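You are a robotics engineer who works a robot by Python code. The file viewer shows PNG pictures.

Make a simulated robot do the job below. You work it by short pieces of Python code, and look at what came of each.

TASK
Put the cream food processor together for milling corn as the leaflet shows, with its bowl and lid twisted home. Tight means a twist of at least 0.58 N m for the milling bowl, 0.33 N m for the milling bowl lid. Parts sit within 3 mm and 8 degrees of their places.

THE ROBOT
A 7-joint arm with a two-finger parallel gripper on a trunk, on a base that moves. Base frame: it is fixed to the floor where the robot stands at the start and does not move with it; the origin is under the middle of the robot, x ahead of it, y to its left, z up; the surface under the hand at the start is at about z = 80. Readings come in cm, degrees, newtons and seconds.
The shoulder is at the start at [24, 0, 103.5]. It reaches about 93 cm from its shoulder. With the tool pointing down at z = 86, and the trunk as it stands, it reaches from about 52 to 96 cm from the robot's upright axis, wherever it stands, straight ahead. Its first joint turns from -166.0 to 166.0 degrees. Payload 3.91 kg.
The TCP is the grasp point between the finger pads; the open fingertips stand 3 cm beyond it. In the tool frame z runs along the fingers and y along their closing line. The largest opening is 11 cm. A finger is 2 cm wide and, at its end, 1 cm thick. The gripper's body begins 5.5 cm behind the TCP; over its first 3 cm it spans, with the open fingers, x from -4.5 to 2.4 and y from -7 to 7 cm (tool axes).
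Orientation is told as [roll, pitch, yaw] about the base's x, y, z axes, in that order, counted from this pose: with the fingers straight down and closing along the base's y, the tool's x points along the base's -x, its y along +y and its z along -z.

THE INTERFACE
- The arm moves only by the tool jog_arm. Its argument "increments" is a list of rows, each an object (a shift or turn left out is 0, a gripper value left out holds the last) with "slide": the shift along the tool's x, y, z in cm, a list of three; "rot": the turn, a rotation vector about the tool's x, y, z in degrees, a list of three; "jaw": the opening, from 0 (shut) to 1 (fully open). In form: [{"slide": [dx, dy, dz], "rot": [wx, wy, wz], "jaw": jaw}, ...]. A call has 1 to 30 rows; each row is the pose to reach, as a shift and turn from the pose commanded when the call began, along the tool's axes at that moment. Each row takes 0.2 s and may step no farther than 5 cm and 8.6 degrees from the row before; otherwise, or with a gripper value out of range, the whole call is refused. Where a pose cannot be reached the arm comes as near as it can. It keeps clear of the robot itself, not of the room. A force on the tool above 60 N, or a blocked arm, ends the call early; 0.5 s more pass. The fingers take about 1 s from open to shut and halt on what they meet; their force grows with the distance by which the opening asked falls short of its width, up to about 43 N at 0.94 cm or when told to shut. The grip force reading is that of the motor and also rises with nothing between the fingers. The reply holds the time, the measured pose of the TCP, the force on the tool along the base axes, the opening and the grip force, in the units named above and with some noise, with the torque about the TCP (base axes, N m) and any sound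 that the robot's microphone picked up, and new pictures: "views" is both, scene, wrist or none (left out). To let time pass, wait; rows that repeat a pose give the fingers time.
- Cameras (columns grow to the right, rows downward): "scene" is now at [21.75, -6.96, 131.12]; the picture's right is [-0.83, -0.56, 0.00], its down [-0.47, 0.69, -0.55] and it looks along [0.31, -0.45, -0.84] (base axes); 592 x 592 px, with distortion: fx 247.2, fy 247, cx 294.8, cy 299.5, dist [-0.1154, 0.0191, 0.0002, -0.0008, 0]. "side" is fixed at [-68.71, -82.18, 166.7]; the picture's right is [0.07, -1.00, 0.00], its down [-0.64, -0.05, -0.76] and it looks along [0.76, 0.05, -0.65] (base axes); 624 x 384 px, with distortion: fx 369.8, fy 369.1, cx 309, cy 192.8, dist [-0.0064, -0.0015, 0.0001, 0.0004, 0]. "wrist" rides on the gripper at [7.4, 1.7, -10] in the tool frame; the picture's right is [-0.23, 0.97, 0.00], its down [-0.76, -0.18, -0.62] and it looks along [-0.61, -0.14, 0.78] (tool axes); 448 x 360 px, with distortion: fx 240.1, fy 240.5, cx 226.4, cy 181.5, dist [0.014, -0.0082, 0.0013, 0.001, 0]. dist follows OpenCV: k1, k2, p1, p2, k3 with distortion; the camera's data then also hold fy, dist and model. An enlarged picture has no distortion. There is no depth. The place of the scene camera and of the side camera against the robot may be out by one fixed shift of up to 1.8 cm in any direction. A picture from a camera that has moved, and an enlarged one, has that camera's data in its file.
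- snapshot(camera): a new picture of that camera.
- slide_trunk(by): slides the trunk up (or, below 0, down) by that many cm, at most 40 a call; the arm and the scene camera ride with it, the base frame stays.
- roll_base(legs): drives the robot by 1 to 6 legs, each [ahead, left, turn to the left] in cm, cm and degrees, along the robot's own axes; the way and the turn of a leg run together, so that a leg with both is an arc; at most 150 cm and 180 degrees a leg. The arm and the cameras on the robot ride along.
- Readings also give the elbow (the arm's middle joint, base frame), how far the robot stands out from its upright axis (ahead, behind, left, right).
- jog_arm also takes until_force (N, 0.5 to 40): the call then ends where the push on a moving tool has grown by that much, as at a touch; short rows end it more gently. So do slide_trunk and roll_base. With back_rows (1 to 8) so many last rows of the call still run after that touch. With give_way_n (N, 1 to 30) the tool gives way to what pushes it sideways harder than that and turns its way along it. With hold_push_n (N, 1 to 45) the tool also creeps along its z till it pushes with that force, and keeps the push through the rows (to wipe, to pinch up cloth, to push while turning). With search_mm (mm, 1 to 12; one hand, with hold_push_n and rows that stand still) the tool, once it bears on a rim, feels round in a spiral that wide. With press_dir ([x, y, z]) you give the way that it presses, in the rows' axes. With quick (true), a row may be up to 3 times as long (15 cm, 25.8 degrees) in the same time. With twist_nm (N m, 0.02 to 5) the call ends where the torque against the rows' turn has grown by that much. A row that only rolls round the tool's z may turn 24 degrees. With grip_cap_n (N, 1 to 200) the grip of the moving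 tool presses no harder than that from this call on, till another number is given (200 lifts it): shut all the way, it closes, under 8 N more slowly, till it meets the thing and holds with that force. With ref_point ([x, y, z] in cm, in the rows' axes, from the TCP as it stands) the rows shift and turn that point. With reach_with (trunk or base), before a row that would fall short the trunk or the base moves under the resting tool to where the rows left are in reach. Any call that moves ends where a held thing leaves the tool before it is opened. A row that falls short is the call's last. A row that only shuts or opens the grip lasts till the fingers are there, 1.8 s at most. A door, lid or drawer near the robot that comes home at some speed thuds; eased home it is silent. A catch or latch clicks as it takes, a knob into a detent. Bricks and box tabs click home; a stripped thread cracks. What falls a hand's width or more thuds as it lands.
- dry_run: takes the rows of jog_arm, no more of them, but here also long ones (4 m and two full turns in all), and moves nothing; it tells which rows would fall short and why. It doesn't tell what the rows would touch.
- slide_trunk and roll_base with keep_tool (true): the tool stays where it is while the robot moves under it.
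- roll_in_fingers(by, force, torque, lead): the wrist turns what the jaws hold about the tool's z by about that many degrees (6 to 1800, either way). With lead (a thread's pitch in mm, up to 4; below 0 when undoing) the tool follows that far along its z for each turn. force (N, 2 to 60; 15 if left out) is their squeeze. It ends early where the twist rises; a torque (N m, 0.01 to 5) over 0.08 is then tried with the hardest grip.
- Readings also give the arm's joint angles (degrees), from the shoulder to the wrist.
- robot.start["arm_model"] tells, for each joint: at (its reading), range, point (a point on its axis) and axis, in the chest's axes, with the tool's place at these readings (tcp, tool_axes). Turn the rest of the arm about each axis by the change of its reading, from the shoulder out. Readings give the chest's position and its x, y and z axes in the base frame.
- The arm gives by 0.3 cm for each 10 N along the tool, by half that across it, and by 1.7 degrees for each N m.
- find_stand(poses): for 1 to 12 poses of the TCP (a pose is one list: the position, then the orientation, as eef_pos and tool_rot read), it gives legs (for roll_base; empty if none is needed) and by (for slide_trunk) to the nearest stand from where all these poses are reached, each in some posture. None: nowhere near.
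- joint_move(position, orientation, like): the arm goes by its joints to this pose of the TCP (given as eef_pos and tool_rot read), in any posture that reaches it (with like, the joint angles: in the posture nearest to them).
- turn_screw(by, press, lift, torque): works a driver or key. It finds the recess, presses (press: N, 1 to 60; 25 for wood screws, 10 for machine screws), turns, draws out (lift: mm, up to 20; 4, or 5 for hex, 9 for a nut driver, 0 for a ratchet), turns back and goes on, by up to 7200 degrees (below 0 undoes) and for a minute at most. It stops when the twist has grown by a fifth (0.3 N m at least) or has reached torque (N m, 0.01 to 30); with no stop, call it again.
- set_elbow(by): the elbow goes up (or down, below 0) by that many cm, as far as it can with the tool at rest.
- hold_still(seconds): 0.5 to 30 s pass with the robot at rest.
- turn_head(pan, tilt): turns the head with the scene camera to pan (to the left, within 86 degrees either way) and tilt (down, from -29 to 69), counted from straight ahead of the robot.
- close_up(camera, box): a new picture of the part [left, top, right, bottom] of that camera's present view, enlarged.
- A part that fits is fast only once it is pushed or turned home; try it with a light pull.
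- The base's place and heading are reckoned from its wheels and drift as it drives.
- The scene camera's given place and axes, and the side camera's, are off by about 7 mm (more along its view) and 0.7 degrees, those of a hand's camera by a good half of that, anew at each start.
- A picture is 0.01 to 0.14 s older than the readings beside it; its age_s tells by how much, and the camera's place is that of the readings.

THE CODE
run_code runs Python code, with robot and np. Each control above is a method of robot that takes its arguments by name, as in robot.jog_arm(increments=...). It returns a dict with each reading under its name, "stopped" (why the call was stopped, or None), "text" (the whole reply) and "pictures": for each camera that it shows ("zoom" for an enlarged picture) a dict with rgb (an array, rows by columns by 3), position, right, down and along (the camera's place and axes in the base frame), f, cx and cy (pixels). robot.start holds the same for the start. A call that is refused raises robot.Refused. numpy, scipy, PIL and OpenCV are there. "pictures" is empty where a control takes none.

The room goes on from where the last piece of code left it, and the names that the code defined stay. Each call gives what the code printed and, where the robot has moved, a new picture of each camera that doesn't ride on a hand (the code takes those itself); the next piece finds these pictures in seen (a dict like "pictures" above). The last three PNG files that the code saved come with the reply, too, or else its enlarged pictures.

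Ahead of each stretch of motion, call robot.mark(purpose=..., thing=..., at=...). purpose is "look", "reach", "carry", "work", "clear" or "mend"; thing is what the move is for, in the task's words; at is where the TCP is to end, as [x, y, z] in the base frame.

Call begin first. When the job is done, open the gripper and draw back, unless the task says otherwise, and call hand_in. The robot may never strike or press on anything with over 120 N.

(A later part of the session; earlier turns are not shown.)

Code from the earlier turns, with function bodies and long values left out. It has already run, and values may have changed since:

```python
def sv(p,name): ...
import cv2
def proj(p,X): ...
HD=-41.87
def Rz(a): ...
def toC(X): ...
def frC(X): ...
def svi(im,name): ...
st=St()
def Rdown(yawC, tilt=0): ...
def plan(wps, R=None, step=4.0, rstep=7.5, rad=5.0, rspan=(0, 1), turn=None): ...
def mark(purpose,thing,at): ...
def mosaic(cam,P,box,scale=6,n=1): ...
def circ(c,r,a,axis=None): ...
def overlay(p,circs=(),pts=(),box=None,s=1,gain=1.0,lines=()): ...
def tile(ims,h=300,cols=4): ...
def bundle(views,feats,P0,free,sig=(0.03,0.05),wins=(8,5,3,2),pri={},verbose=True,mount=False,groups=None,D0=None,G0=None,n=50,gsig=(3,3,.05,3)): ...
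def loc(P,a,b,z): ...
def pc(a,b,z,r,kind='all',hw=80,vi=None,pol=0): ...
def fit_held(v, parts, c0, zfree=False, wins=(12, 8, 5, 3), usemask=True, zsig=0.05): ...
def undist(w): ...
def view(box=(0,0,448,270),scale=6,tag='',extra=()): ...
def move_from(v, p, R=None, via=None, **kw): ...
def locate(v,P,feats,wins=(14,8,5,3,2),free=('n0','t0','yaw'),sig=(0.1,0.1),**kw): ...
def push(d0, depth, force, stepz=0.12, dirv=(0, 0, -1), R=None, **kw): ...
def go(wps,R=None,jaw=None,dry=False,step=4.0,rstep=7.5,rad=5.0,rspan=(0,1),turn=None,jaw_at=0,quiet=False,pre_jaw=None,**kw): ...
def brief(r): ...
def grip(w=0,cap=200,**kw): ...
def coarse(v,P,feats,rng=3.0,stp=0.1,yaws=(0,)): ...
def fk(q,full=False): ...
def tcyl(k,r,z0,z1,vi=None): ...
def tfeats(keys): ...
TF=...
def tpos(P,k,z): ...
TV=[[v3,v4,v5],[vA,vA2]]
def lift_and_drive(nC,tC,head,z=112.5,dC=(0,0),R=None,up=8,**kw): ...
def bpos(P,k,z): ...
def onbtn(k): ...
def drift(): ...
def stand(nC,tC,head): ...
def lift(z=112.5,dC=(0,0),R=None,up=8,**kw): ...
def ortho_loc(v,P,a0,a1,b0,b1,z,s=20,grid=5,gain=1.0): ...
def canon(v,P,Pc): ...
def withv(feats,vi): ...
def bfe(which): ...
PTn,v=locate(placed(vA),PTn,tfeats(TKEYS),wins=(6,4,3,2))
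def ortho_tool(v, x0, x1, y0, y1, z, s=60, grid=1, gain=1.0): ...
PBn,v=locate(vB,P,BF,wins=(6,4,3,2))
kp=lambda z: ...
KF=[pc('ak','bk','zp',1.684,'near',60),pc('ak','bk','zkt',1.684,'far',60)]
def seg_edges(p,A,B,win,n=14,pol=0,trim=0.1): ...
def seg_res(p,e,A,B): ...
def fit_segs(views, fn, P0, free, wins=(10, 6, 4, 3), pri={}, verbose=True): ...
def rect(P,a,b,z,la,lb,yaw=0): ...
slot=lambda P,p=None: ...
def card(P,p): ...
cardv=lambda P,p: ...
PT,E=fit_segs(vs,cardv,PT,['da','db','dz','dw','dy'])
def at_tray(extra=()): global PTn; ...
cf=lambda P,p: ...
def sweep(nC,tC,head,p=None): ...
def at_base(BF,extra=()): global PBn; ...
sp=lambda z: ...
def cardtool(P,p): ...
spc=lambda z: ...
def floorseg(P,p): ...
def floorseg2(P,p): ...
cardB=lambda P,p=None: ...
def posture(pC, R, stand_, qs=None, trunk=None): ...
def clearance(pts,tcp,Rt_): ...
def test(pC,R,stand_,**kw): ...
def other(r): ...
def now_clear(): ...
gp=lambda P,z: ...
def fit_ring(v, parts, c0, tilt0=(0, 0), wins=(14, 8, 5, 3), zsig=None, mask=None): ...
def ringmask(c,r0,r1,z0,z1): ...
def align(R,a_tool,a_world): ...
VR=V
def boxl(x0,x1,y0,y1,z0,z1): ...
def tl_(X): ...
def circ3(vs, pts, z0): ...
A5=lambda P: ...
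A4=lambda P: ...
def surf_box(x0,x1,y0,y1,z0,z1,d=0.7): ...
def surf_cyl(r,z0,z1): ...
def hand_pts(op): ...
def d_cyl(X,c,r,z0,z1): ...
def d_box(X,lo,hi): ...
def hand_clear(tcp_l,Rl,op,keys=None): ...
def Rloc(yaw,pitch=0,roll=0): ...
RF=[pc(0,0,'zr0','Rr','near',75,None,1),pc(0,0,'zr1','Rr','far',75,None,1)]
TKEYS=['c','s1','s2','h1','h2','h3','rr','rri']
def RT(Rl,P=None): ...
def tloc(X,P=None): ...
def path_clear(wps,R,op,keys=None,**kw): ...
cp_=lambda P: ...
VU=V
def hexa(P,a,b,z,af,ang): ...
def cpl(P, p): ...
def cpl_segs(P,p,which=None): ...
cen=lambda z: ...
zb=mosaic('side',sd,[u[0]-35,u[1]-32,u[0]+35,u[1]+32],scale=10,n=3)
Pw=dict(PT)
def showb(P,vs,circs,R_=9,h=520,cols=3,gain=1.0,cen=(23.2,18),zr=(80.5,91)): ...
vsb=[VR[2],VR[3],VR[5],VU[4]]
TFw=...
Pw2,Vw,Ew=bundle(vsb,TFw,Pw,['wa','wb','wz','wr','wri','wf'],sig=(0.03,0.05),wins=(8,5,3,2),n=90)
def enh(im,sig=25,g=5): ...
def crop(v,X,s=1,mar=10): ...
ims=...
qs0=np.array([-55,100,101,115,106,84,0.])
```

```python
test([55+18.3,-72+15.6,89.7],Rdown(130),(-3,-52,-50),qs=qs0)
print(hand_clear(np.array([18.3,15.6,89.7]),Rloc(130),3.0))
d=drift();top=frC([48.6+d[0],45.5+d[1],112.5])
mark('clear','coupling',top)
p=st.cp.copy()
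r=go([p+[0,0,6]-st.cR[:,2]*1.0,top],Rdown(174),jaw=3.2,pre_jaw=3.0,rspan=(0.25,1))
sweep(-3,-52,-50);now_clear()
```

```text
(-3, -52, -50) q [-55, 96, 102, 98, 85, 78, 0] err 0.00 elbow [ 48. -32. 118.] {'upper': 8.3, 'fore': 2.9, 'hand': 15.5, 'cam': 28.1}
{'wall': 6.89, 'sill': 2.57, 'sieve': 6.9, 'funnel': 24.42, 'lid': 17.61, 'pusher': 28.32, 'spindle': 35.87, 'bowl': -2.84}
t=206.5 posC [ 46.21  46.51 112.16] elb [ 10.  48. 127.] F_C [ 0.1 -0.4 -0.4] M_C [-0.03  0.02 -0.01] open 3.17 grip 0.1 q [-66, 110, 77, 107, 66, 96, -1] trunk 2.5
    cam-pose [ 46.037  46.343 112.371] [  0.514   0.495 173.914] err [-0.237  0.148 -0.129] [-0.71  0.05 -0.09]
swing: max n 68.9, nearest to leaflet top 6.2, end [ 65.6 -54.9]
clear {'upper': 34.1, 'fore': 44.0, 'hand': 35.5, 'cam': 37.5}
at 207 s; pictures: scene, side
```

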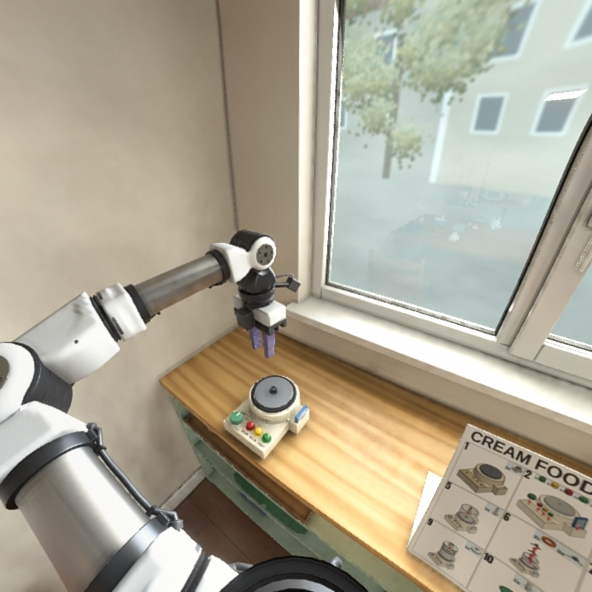

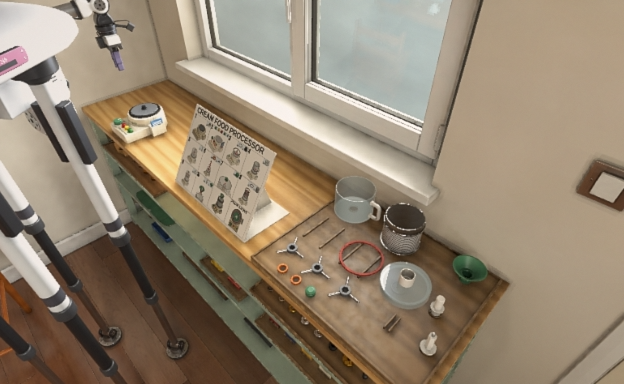

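```python
BF=bfe('')+KF+RF
vB=view();P=coarse(vB,PBn,BF);P,v=locate(vB,P,BF,wins=(6,4,3,2));vcp=v;Pcp=P
im=overlay(v,[f[0](P) for f in BF],v['E'],s=0.5)
uv=proj(v,loc(P,0,0,89.5));b=[uv[0]-130,uv[1]-130,uv[0]+130,uv[1]+130]
im2=overlay(v,[(loc(P,0,0,88.9),1.2)],box=b,s=3,gain=2.5)
svi(tile([im,im2],h=780,cols=2),'a.png')
```

```text
coarse [ 5.43 -0.2   0.    0.  ]
{'n0': 51.155, 't0': 48.838, 'yaw': 1.222} 
D [[0.0, 0.0, -0.08, -0.31, -0.04, -0.0]] G [] mount  med 0.0113 320
at 207 s; pictures: none, as the robot has not moved
```

View /workdir/runs/start0/a.png

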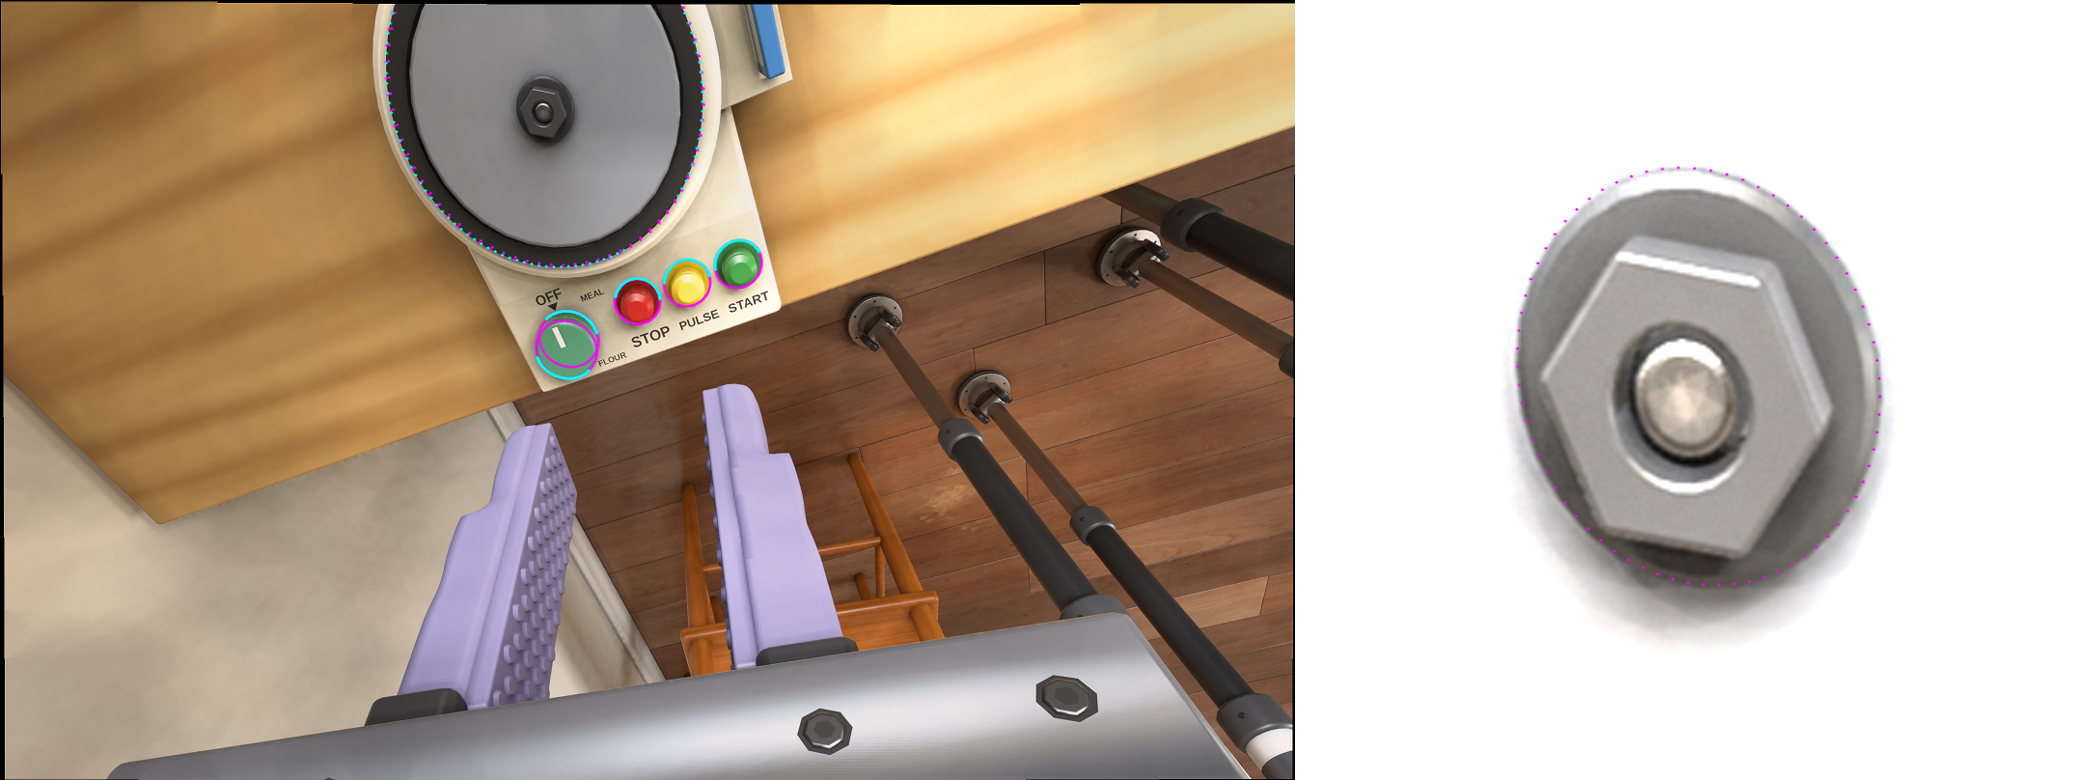

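```python
Pq=dict(Pcp,ha=0.,hb=0.,hang=0.,haf=1.59)
o=fit_segs([vcp],lambda P,p:hexa(P,P['ha'],P['hb'],90.12,P['haf'],P['hang']),Pq,['ha','hb','hang','haf'],wins=(6,4,3))
mark('reach','milling bowl',tpos(PTn,'w',89.7)+frC([-4.9,-4.1,0]))
r=stand(-3,-52,-50)
TKEYS_all=list(TKEYS)
vA=view();sv(dict(rgb=cv2.resize(vA['rgb'],None,fx=.5,fy=.5,interpolation=cv2.INTER_AREA)),'a.png');now_clear()
```

```text
{'ha': -0.009, 'hb': -0.028, 'hang': -0.125, 'haf': 1.592} med px 0.19 88
peak n 2.5
t=210.9 posC [ 62.54 -55.22 112.25] elb [ 38. -29. 127.] F_C [-0.7 -0.6  0.1] M_C [ 0.04 -0.03 -0.01] open 3.17 grip 0.1 q [-66, 110, 77, 107, 66, 96, -1] trunk 2.4
    cam-pose [ 62.595 -55.028 112.245] [  0.418   0.412 128.667] err [-0.061  0.273 -0.128] [-0.47  0.54 -0.09]
baseC [ -6.463 -52.015] -50.1
clear {'upper': 20.6, 'fore': 18.5, 'hand': 13.8, 'cam': 27.4}
at 211 s; pictures: scene, side, a.png
```

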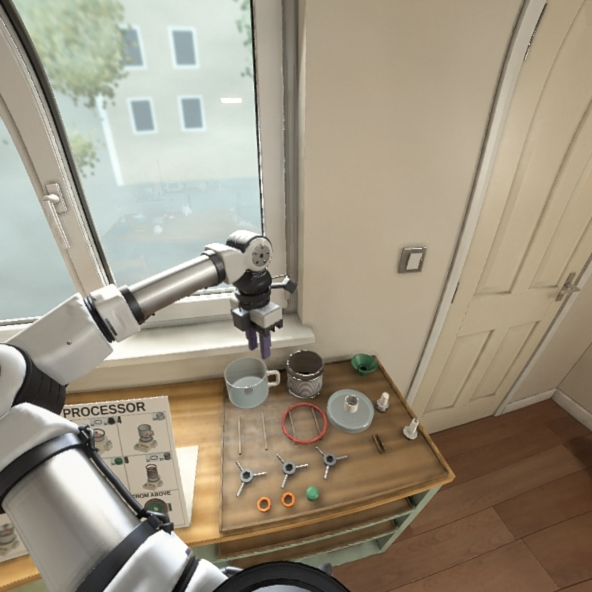

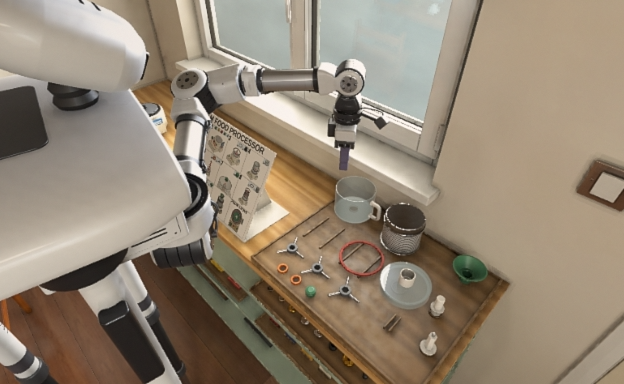

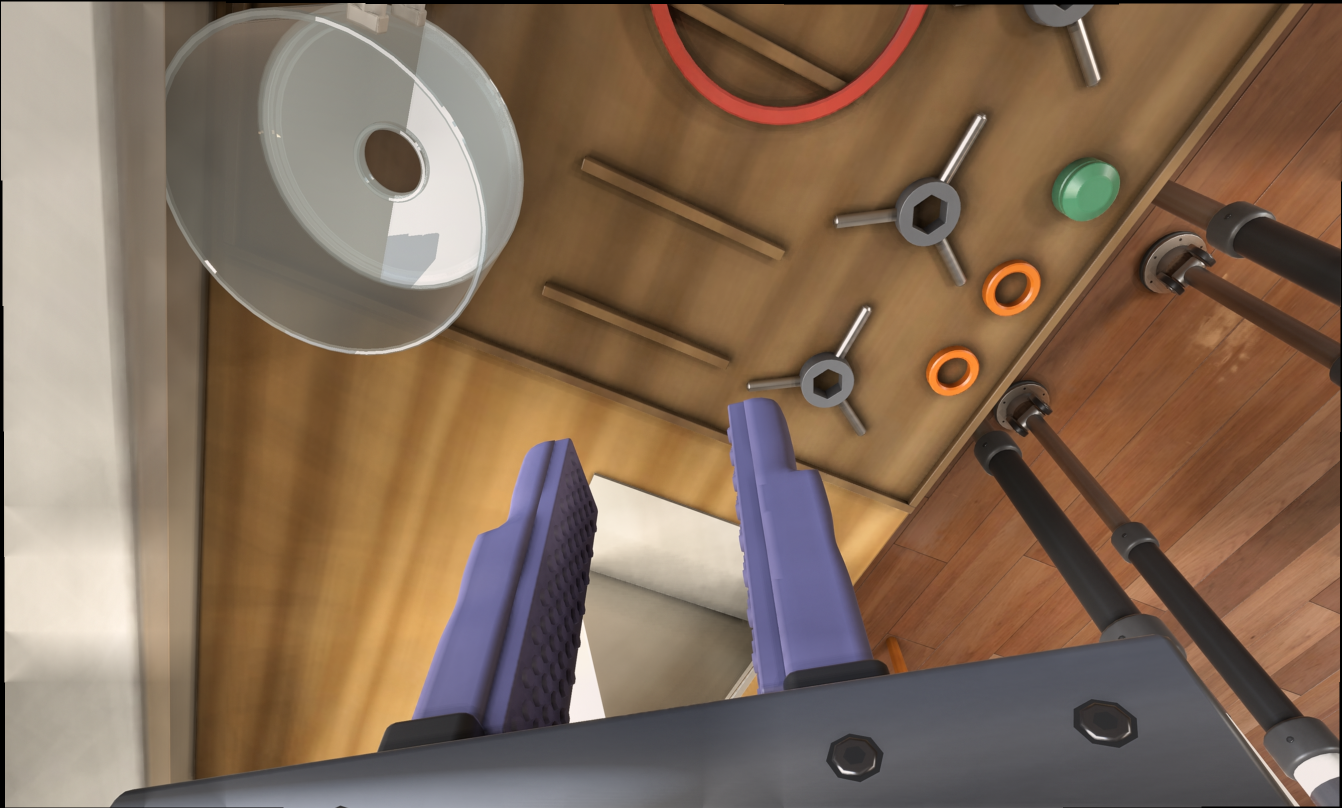

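```python
TF['w']=[pc('wa','wb','wz','wr','all',110,None,-1),pc('wa','wb','wz','wri','all',100,None,1),pc('wa','wb','wz0','wf','near',50,None,0)]
P=coarse(vA,PTn,tfeats(TKEYS));PTn,v=locate(vA,P,tfeats(TKEYS+['w']),wins=(6,4,3,2));TV.append([vA]);vW=v;VW=[canon(v,PTn,PT)]
Pb,vb=locate(v,PTn,TF['w'],wins=(4,3,2),free=('wa','wb'),sig=(0.001,0.001))
svi(overlay(v,[f[0](PTn) for f in tfeats(TKEYS+['w'])],v['E'],box=[200,0,2400,950],s=0.7),'a.png')
sc=seen['scene']
Lz=mosaic('scene',sc,[60,395,185,535],scale=8,n=2);sv(Lz,'b.png')
```

```text
coarse [2.65 0.   1.5  0.  ]
{'n0': 52.855, 't0': -69.699, 'yaw': 1.0} 
D [[-0.0, -0.0, 0.04, -0.03, -0.03, 0.0]] G [] mount  med 0.0084 582
{'wa': 23.036, 'wb': 19.669} 
D [[0.0, -0.0, -0.0, -0.0, -0.0, 0.0]] G [] mount  med 0.0103 134
at 211 s; pictures: a.png, b.png
```

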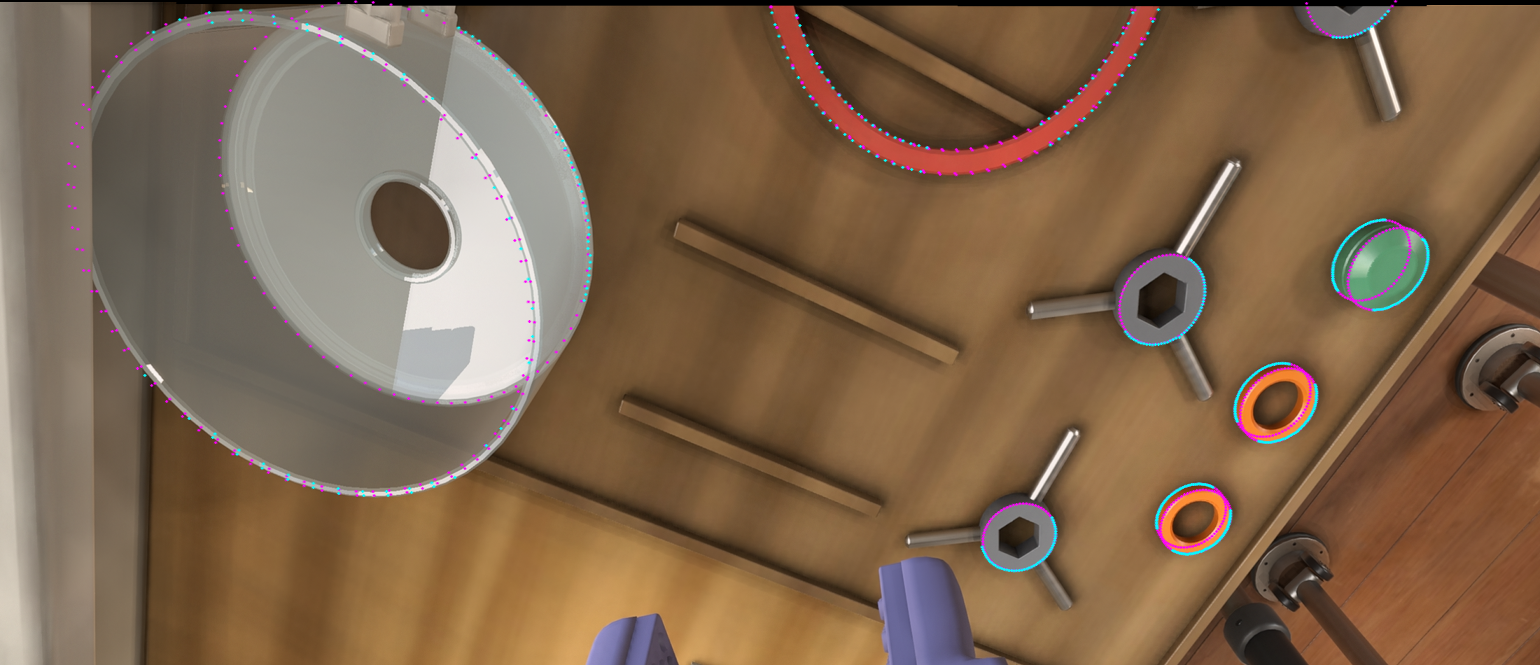

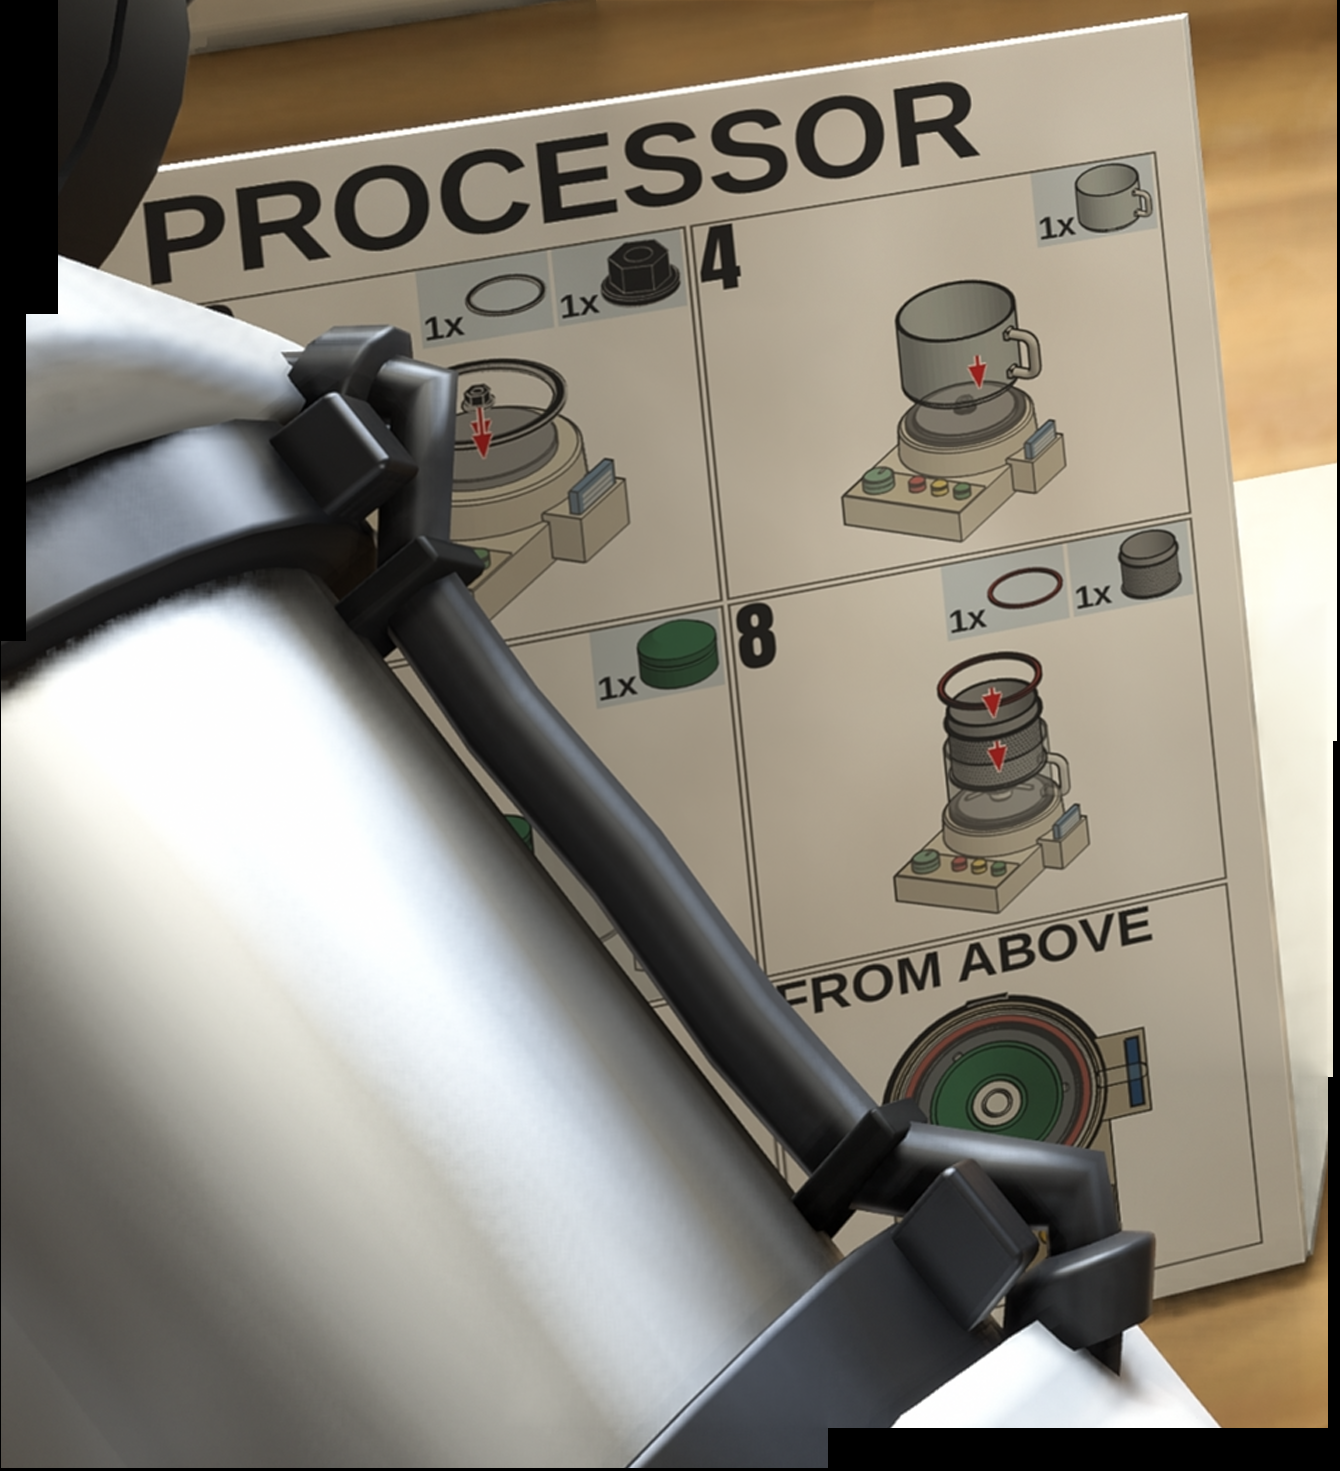

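```python
def pinch(P,k,ang,r,z): return loc(P,P[k+'a']+r*np.cos(np.radians(ang)),P[k+'b']+r*np.sin(np.radians(ang)),z)
G=pinch(Pb,'w',220,6.41,89.65);RG=RT(Rloc(130))
d=drift();bC=toC([*st.base[:2],0])[:2]-d
test(toC(G)-[*d,0],RG,(*bC,st.base[2]),qs=np.array(st.q))
mark('reach','milling bowl',G)
r=move_from(v,G+[0,0,5],RG,via=[G+[0,0,12]+frC([-1,0,0])]);now_clear()
vA=view();Pb2,vb=locate(vA,Pb,TF['w'],wins=(14,10,6,4,3,2),free=('wa','wb'),sig=(0.05,0.05))
svi(overlay(vb,[f[0](Pb2) for f in TF['w']],vb['E'],s=0.55),'a.png')
```

```text
(np.float64(-4.317701343904563), np.float64(-54.31674642150982), np.float64(-50.1)) q [-57, 92, 98, 96, 89, 82, 3] err 0.00 elbow [ 46. -33. 115.] {'upper': 8.3, 'fore': 1.8, 'hand': 15.0, 'cam': 27.7}
t=212.5 posC [ 70.57 -54.06  94.46] elb [ 44. -30. 118.] F_C [ 0.9  0.1 -0.1] M_C [-0.03  0.02 -0.01] open 3.17 grip 0.1 q [-58, 97, 96, 96, 83, 84, 3] trunk 2.4
    cam-pose [ 70.582 -53.932  94.415] [  0.32   -0.113 130.87 ] err [-0.206  0.102 -0.316] [-0.39  0.81 -0.22]
clear {'upper': 10.6, 'fore': 5.5, 'hand': 15.0, 'cam': 27.1}
{'wa': 22.817, 'wb': 19.628} 
D [[0.0, -0.0, -0.13, 0.04, -0.01, -0.0]] G [] mount  med 0.0081 112
at 212 s; pictures: scene, side, a.png
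```

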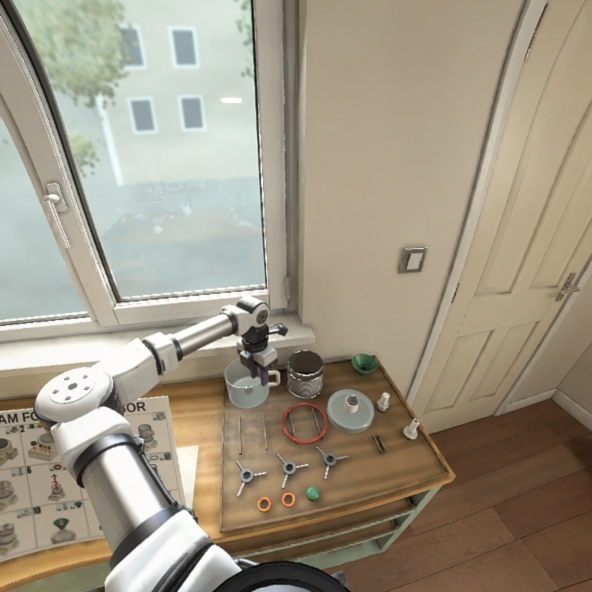

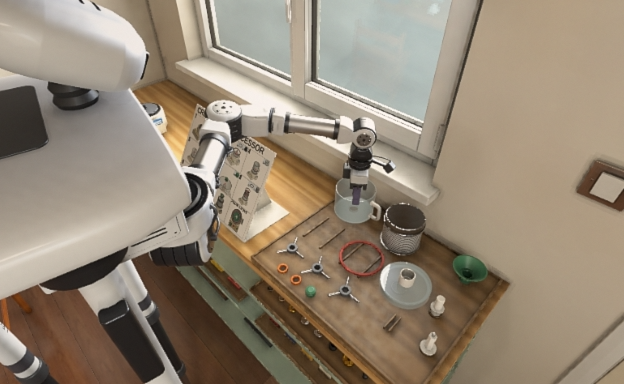

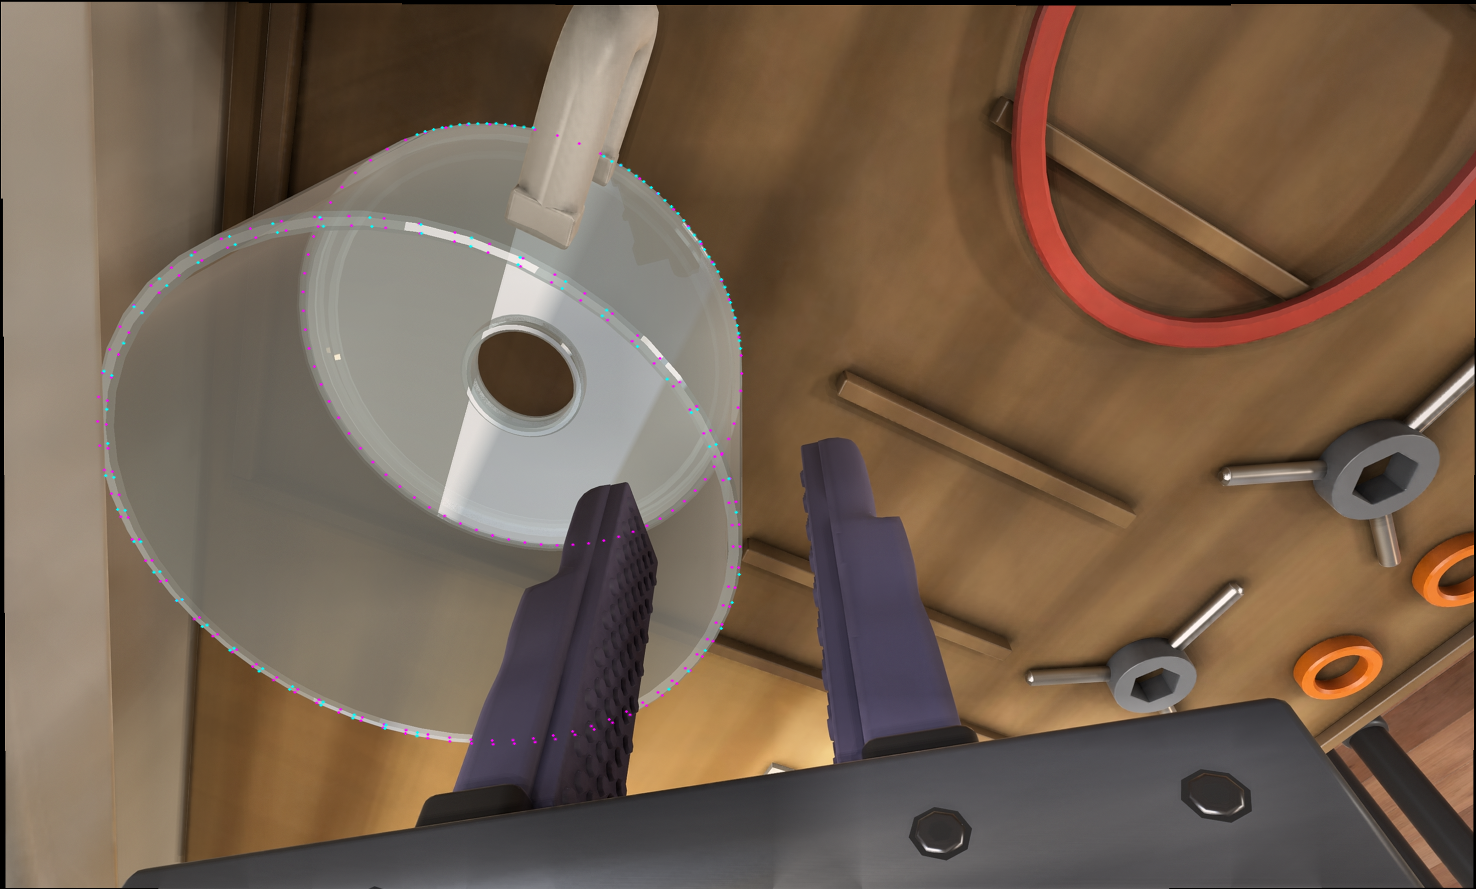

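```python
vW2=vA
TFw=[pc('wa','wb','wz','wr','all',110,None,-1),pc('wa','wb','wz','wri','all',100,None,1),pc('wa','wb','wz0','wf','near',70,None,0)]
Pq,Vq,Eq=bundle([vb],TFw,dict(Pb2,wr=6.53,wri=6.32),['wa','wb','wz','wr','wri'],sig=(0.02,0.02),wins=(5,3,2),n=150)
v_=Vq[0]
svi(overlay(v_,[f[0](Pq) for f in TFw]+[(tpos(Pq,'w',81.3),1.35),(tpos(Pq,'w',82.0),1.35),(tpos(Pq,'w',82.0),1.55)],[e for _,_,e in Eq],box=[150,150,1420,1400],s=1.2,gain=1.3),'a.png')
svi(ortho_loc(v_,Pq,15,31,8,28,88.6,s=50,grid=1),'b.png')
```

```text
{'wa': 22.825, 'wb': 19.61, 'wz': 90.158, 'wr': 6.469, 'wri': 6.331} 
D [[0.0, 0.0, -0.02, -0.0, 0.0, 0.0]] G [] mount  med 0.0045 349
at 212 s; pictures: a.png, b.png
```

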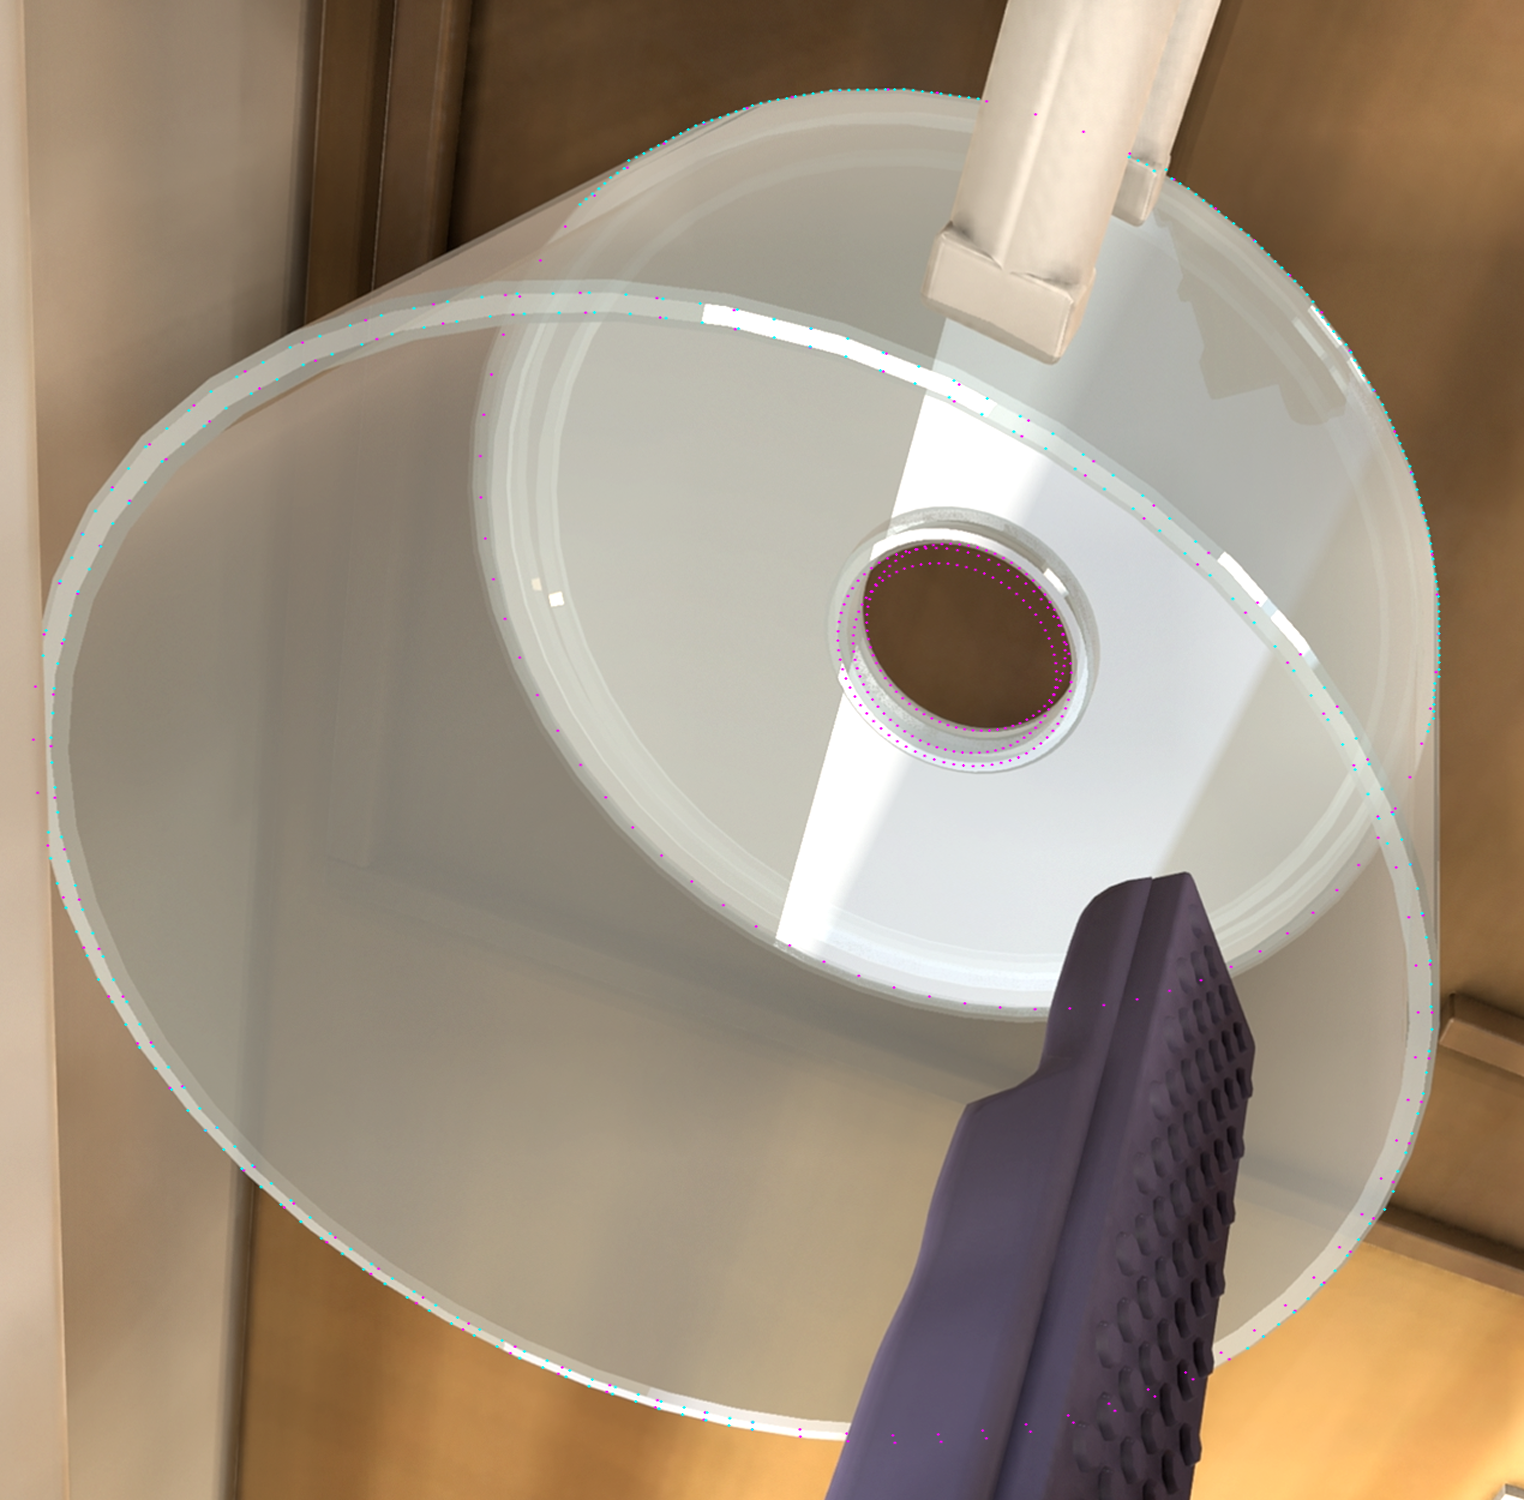

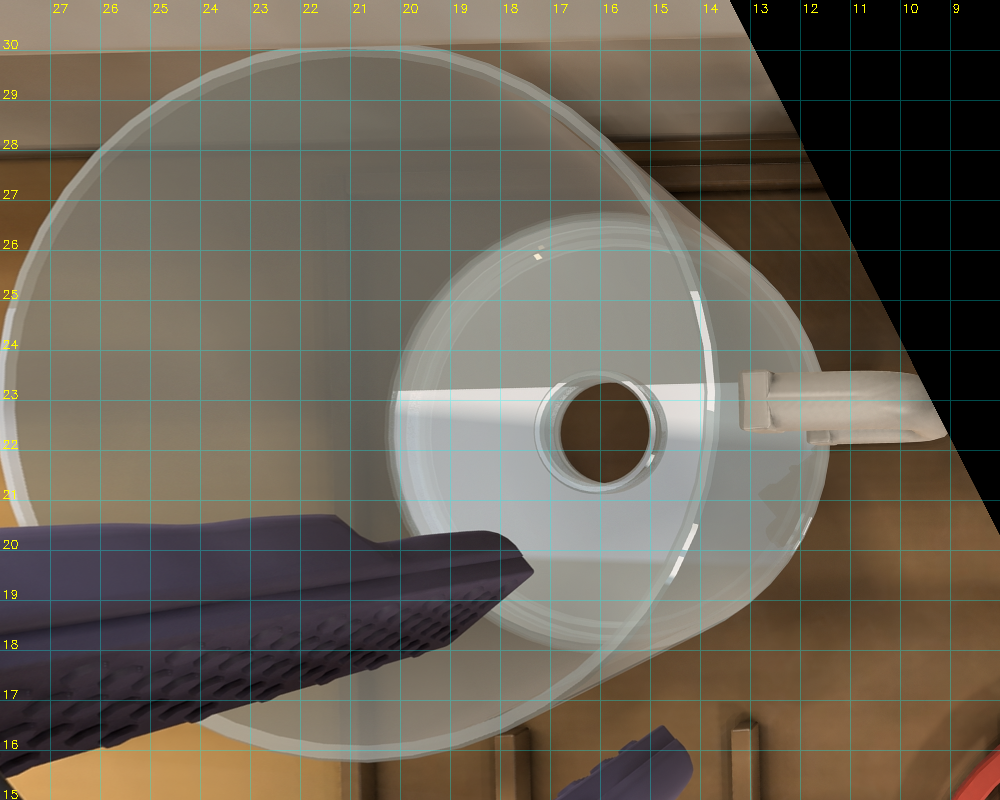

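```python
G=pinch(Pq,'w',220,6.40,89.75)
r=move_from(v_,G,RG,step=2.5,jaw=2.0);now_clear()
r=grip(0,200)
vG=view()
BWL=[(6.47,9.35,'all',0,-1),(6.33,9.35,'all',0,1),(6.53,0.0,'near',70,0)]
c0=vG['tR'].T@(tpos(Pq,'w',80.81)-vG['tp']);print(c0)
cW,axW,tlW,im=fit_ring(vG,BWL,c0,wins=(10,6,4,3));svi(im,'a.png')
```

```text
t=213.5 posC [ 70.54 -53.85  90.05] elb [ 44. -30. 116.] F_C [-0.1 -0.1  0.3] M_C [0.01 0.01 0.01] open 1.98 grip 0.0 q [-57, 94, 99, 97, 87, 80, 2] trunk 2.4
    cam-pose [ 70.679 -53.943  90.023] [ -0.059   0.226 130.791] err [-0.035 -0.    -0.167] [-0.59  0.75 -0.43]
clear {'upper': 9.1, 'fore': 2.7, 'hand': 14.8, 'cam': 27.5}
t=214.3 posC [ 70.53 -53.87  90.01] elb [ 44. -30. 116.] F_C [ 1.2  0.4 -0.7] M_C [-0.07  0.06  0.01] open 0.35 grip 43.4 q [-57, 94, 99, 97, 87, 80, 2] trunk 2.4
     {'mean force': [-0.16, 0.16, -0.02]}
    cam-pose [ 70.505 -53.927  90.009] [ -0.211   0.133 131.155] err [-0.209  0.015 -0.18 ] [-0.5   0.59 -0.07]
[-0.021 -6.368  9.223]
centre [-0.2   -6.437  9.191] tilt [0.12 0.53] med 0.0099 [14, 11, 53]
at 214 s; pictures: scene, side, a.png
```

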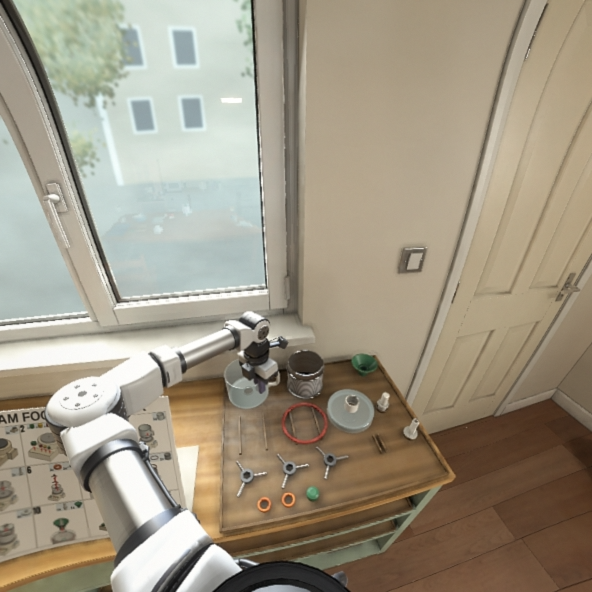

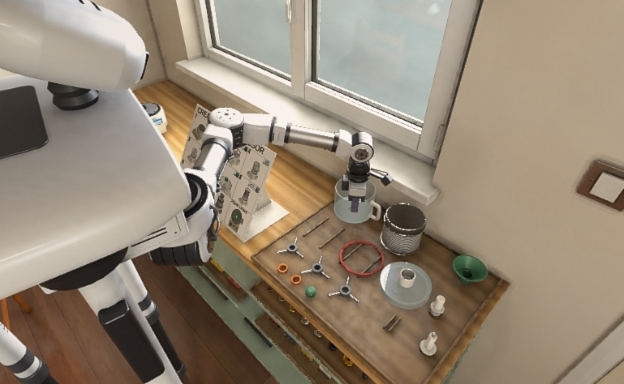

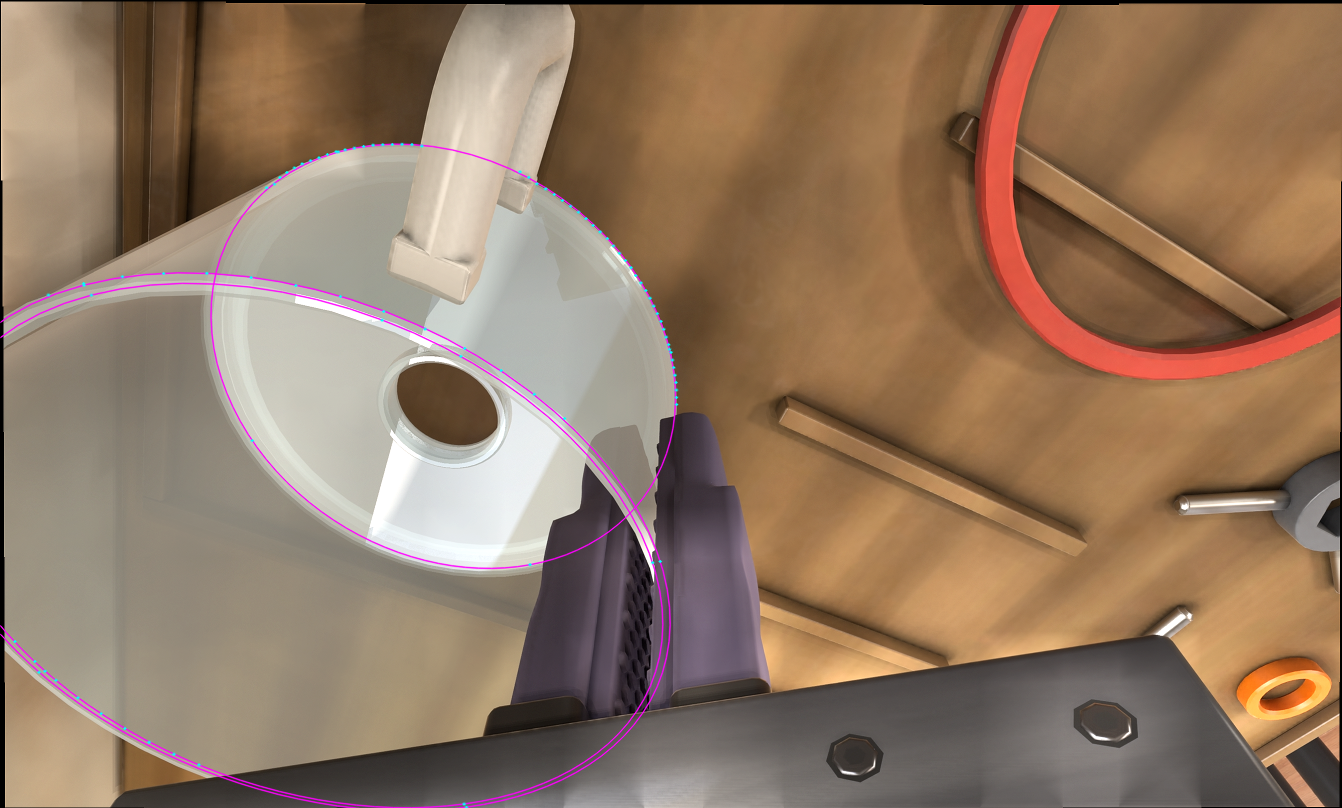

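```python
d=drift();bC=toC([*st.base[:2],0])[:2]
hd=st.base[2]-HD
endC=bC+Rz(hd)[:2,:2]@np.array([74.0,-1.0])
p=st.cp.copy();top=frC([*endC,118.5])
wps=[p+[0,0,2.2],p+frC([-6.0,0,4.2]),p+frC([-6.5,-1,14]),top]
Rn=Rdown(175.5)
st.p,st.R=st.cp.copy(),st.cR.copy();ps,Rs=plan(wps,Rn,1.0,3,5.0,(0.5,1))
for p_,R_ in list(zip(ps,Rs))[::2]:
    c=tloc(p_+R_@np.array([-0.1,-6.4,-0.15]));print(c.round(1),'far edge',(c[0]+6.55).round(1))
```

```text
[23.  19.6 90.9] far edge 29.5
[22.4 19.7 92.7] far edge 29.0
[20.6 19.7 93.4] far edge 27.2
[18.8 19.7 94.1] far edge 25.4
[17.4 19.6 95.5] far edge 24.0
[16.8 19.5 97.3] far edge 23.4
[16.7 19.3 99.2] far edge 23.3
[ 16.6  19.  101.2] far edge 23.2
[ 16.6  18.6 103.1] far edge 23.2
[ 16.5  18.2 104.9] far edge 23.1
[ 16.3  17.9 106.7] far edge 22.8
[ 16.   17.3 108.4] far edge 22.6
[ 15.8  16.6 110. ] far edge 22.4
[ 15.6  15.9 111.7] far edge 22.1
[ 15.3  15.1 113.3] far edge 21.9
[ 15.1  14.3 115. ] far edge 21.6
[ 14.8  13.4 116.6] far edge 21.3
[ 14.5  12.5 118.2] far edge 21.0
at 214 s; pictures: none, as the robot has not moved
```

```python
mark('carry','milling bowl',loc(PBn,4.1,-4.9,97.7))
r=go(wps,Rn,step=3.2,rspan=(0.5,1))
sweep(-3,-1,-5);sweep(-3,-1,-5,p=st.p+st.R@np.array([0,-6.4,0]));now_clear()
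vH=view();cW2,axW2,tlW2,im=fit_ring(vH,BWL,cW,wins=(10,6,4,3));svi(im,'a.png')
```

```text
t=217.3 posC [ 66.5  -63.23 118.47] elb [ 44. -36. 130.] F_C [-0.9  0.8 -2.3] M_C [-0.12  0.03  0.02] open 0.34 grip 42.7 q [-50, 115, 76, 91, 64, 101, -50] trunk 2.4
    cam-pose [ 66.439 -63.272 118.519] [  1.108  -0.232 175.206] err [-0.208  0.298  0.019] [-0.59  0.96 -0.29]
swing: max n 74.5, nearest to leaflet top 11.6, end [56.  43.6]
swing: max n 73.1, nearest to leaflet top 10.3, end [51.4 48.5]
clear {'upper': 19.7, 'fore': 20.6, 'hand': 25.9, 'cam': 37.5}
centre [-0.2   -6.422  9.183] tilt [-0.24  0.16] med 0.007 [2, 24, 49]
at 217 s; pictures: scene, side, a.png
```

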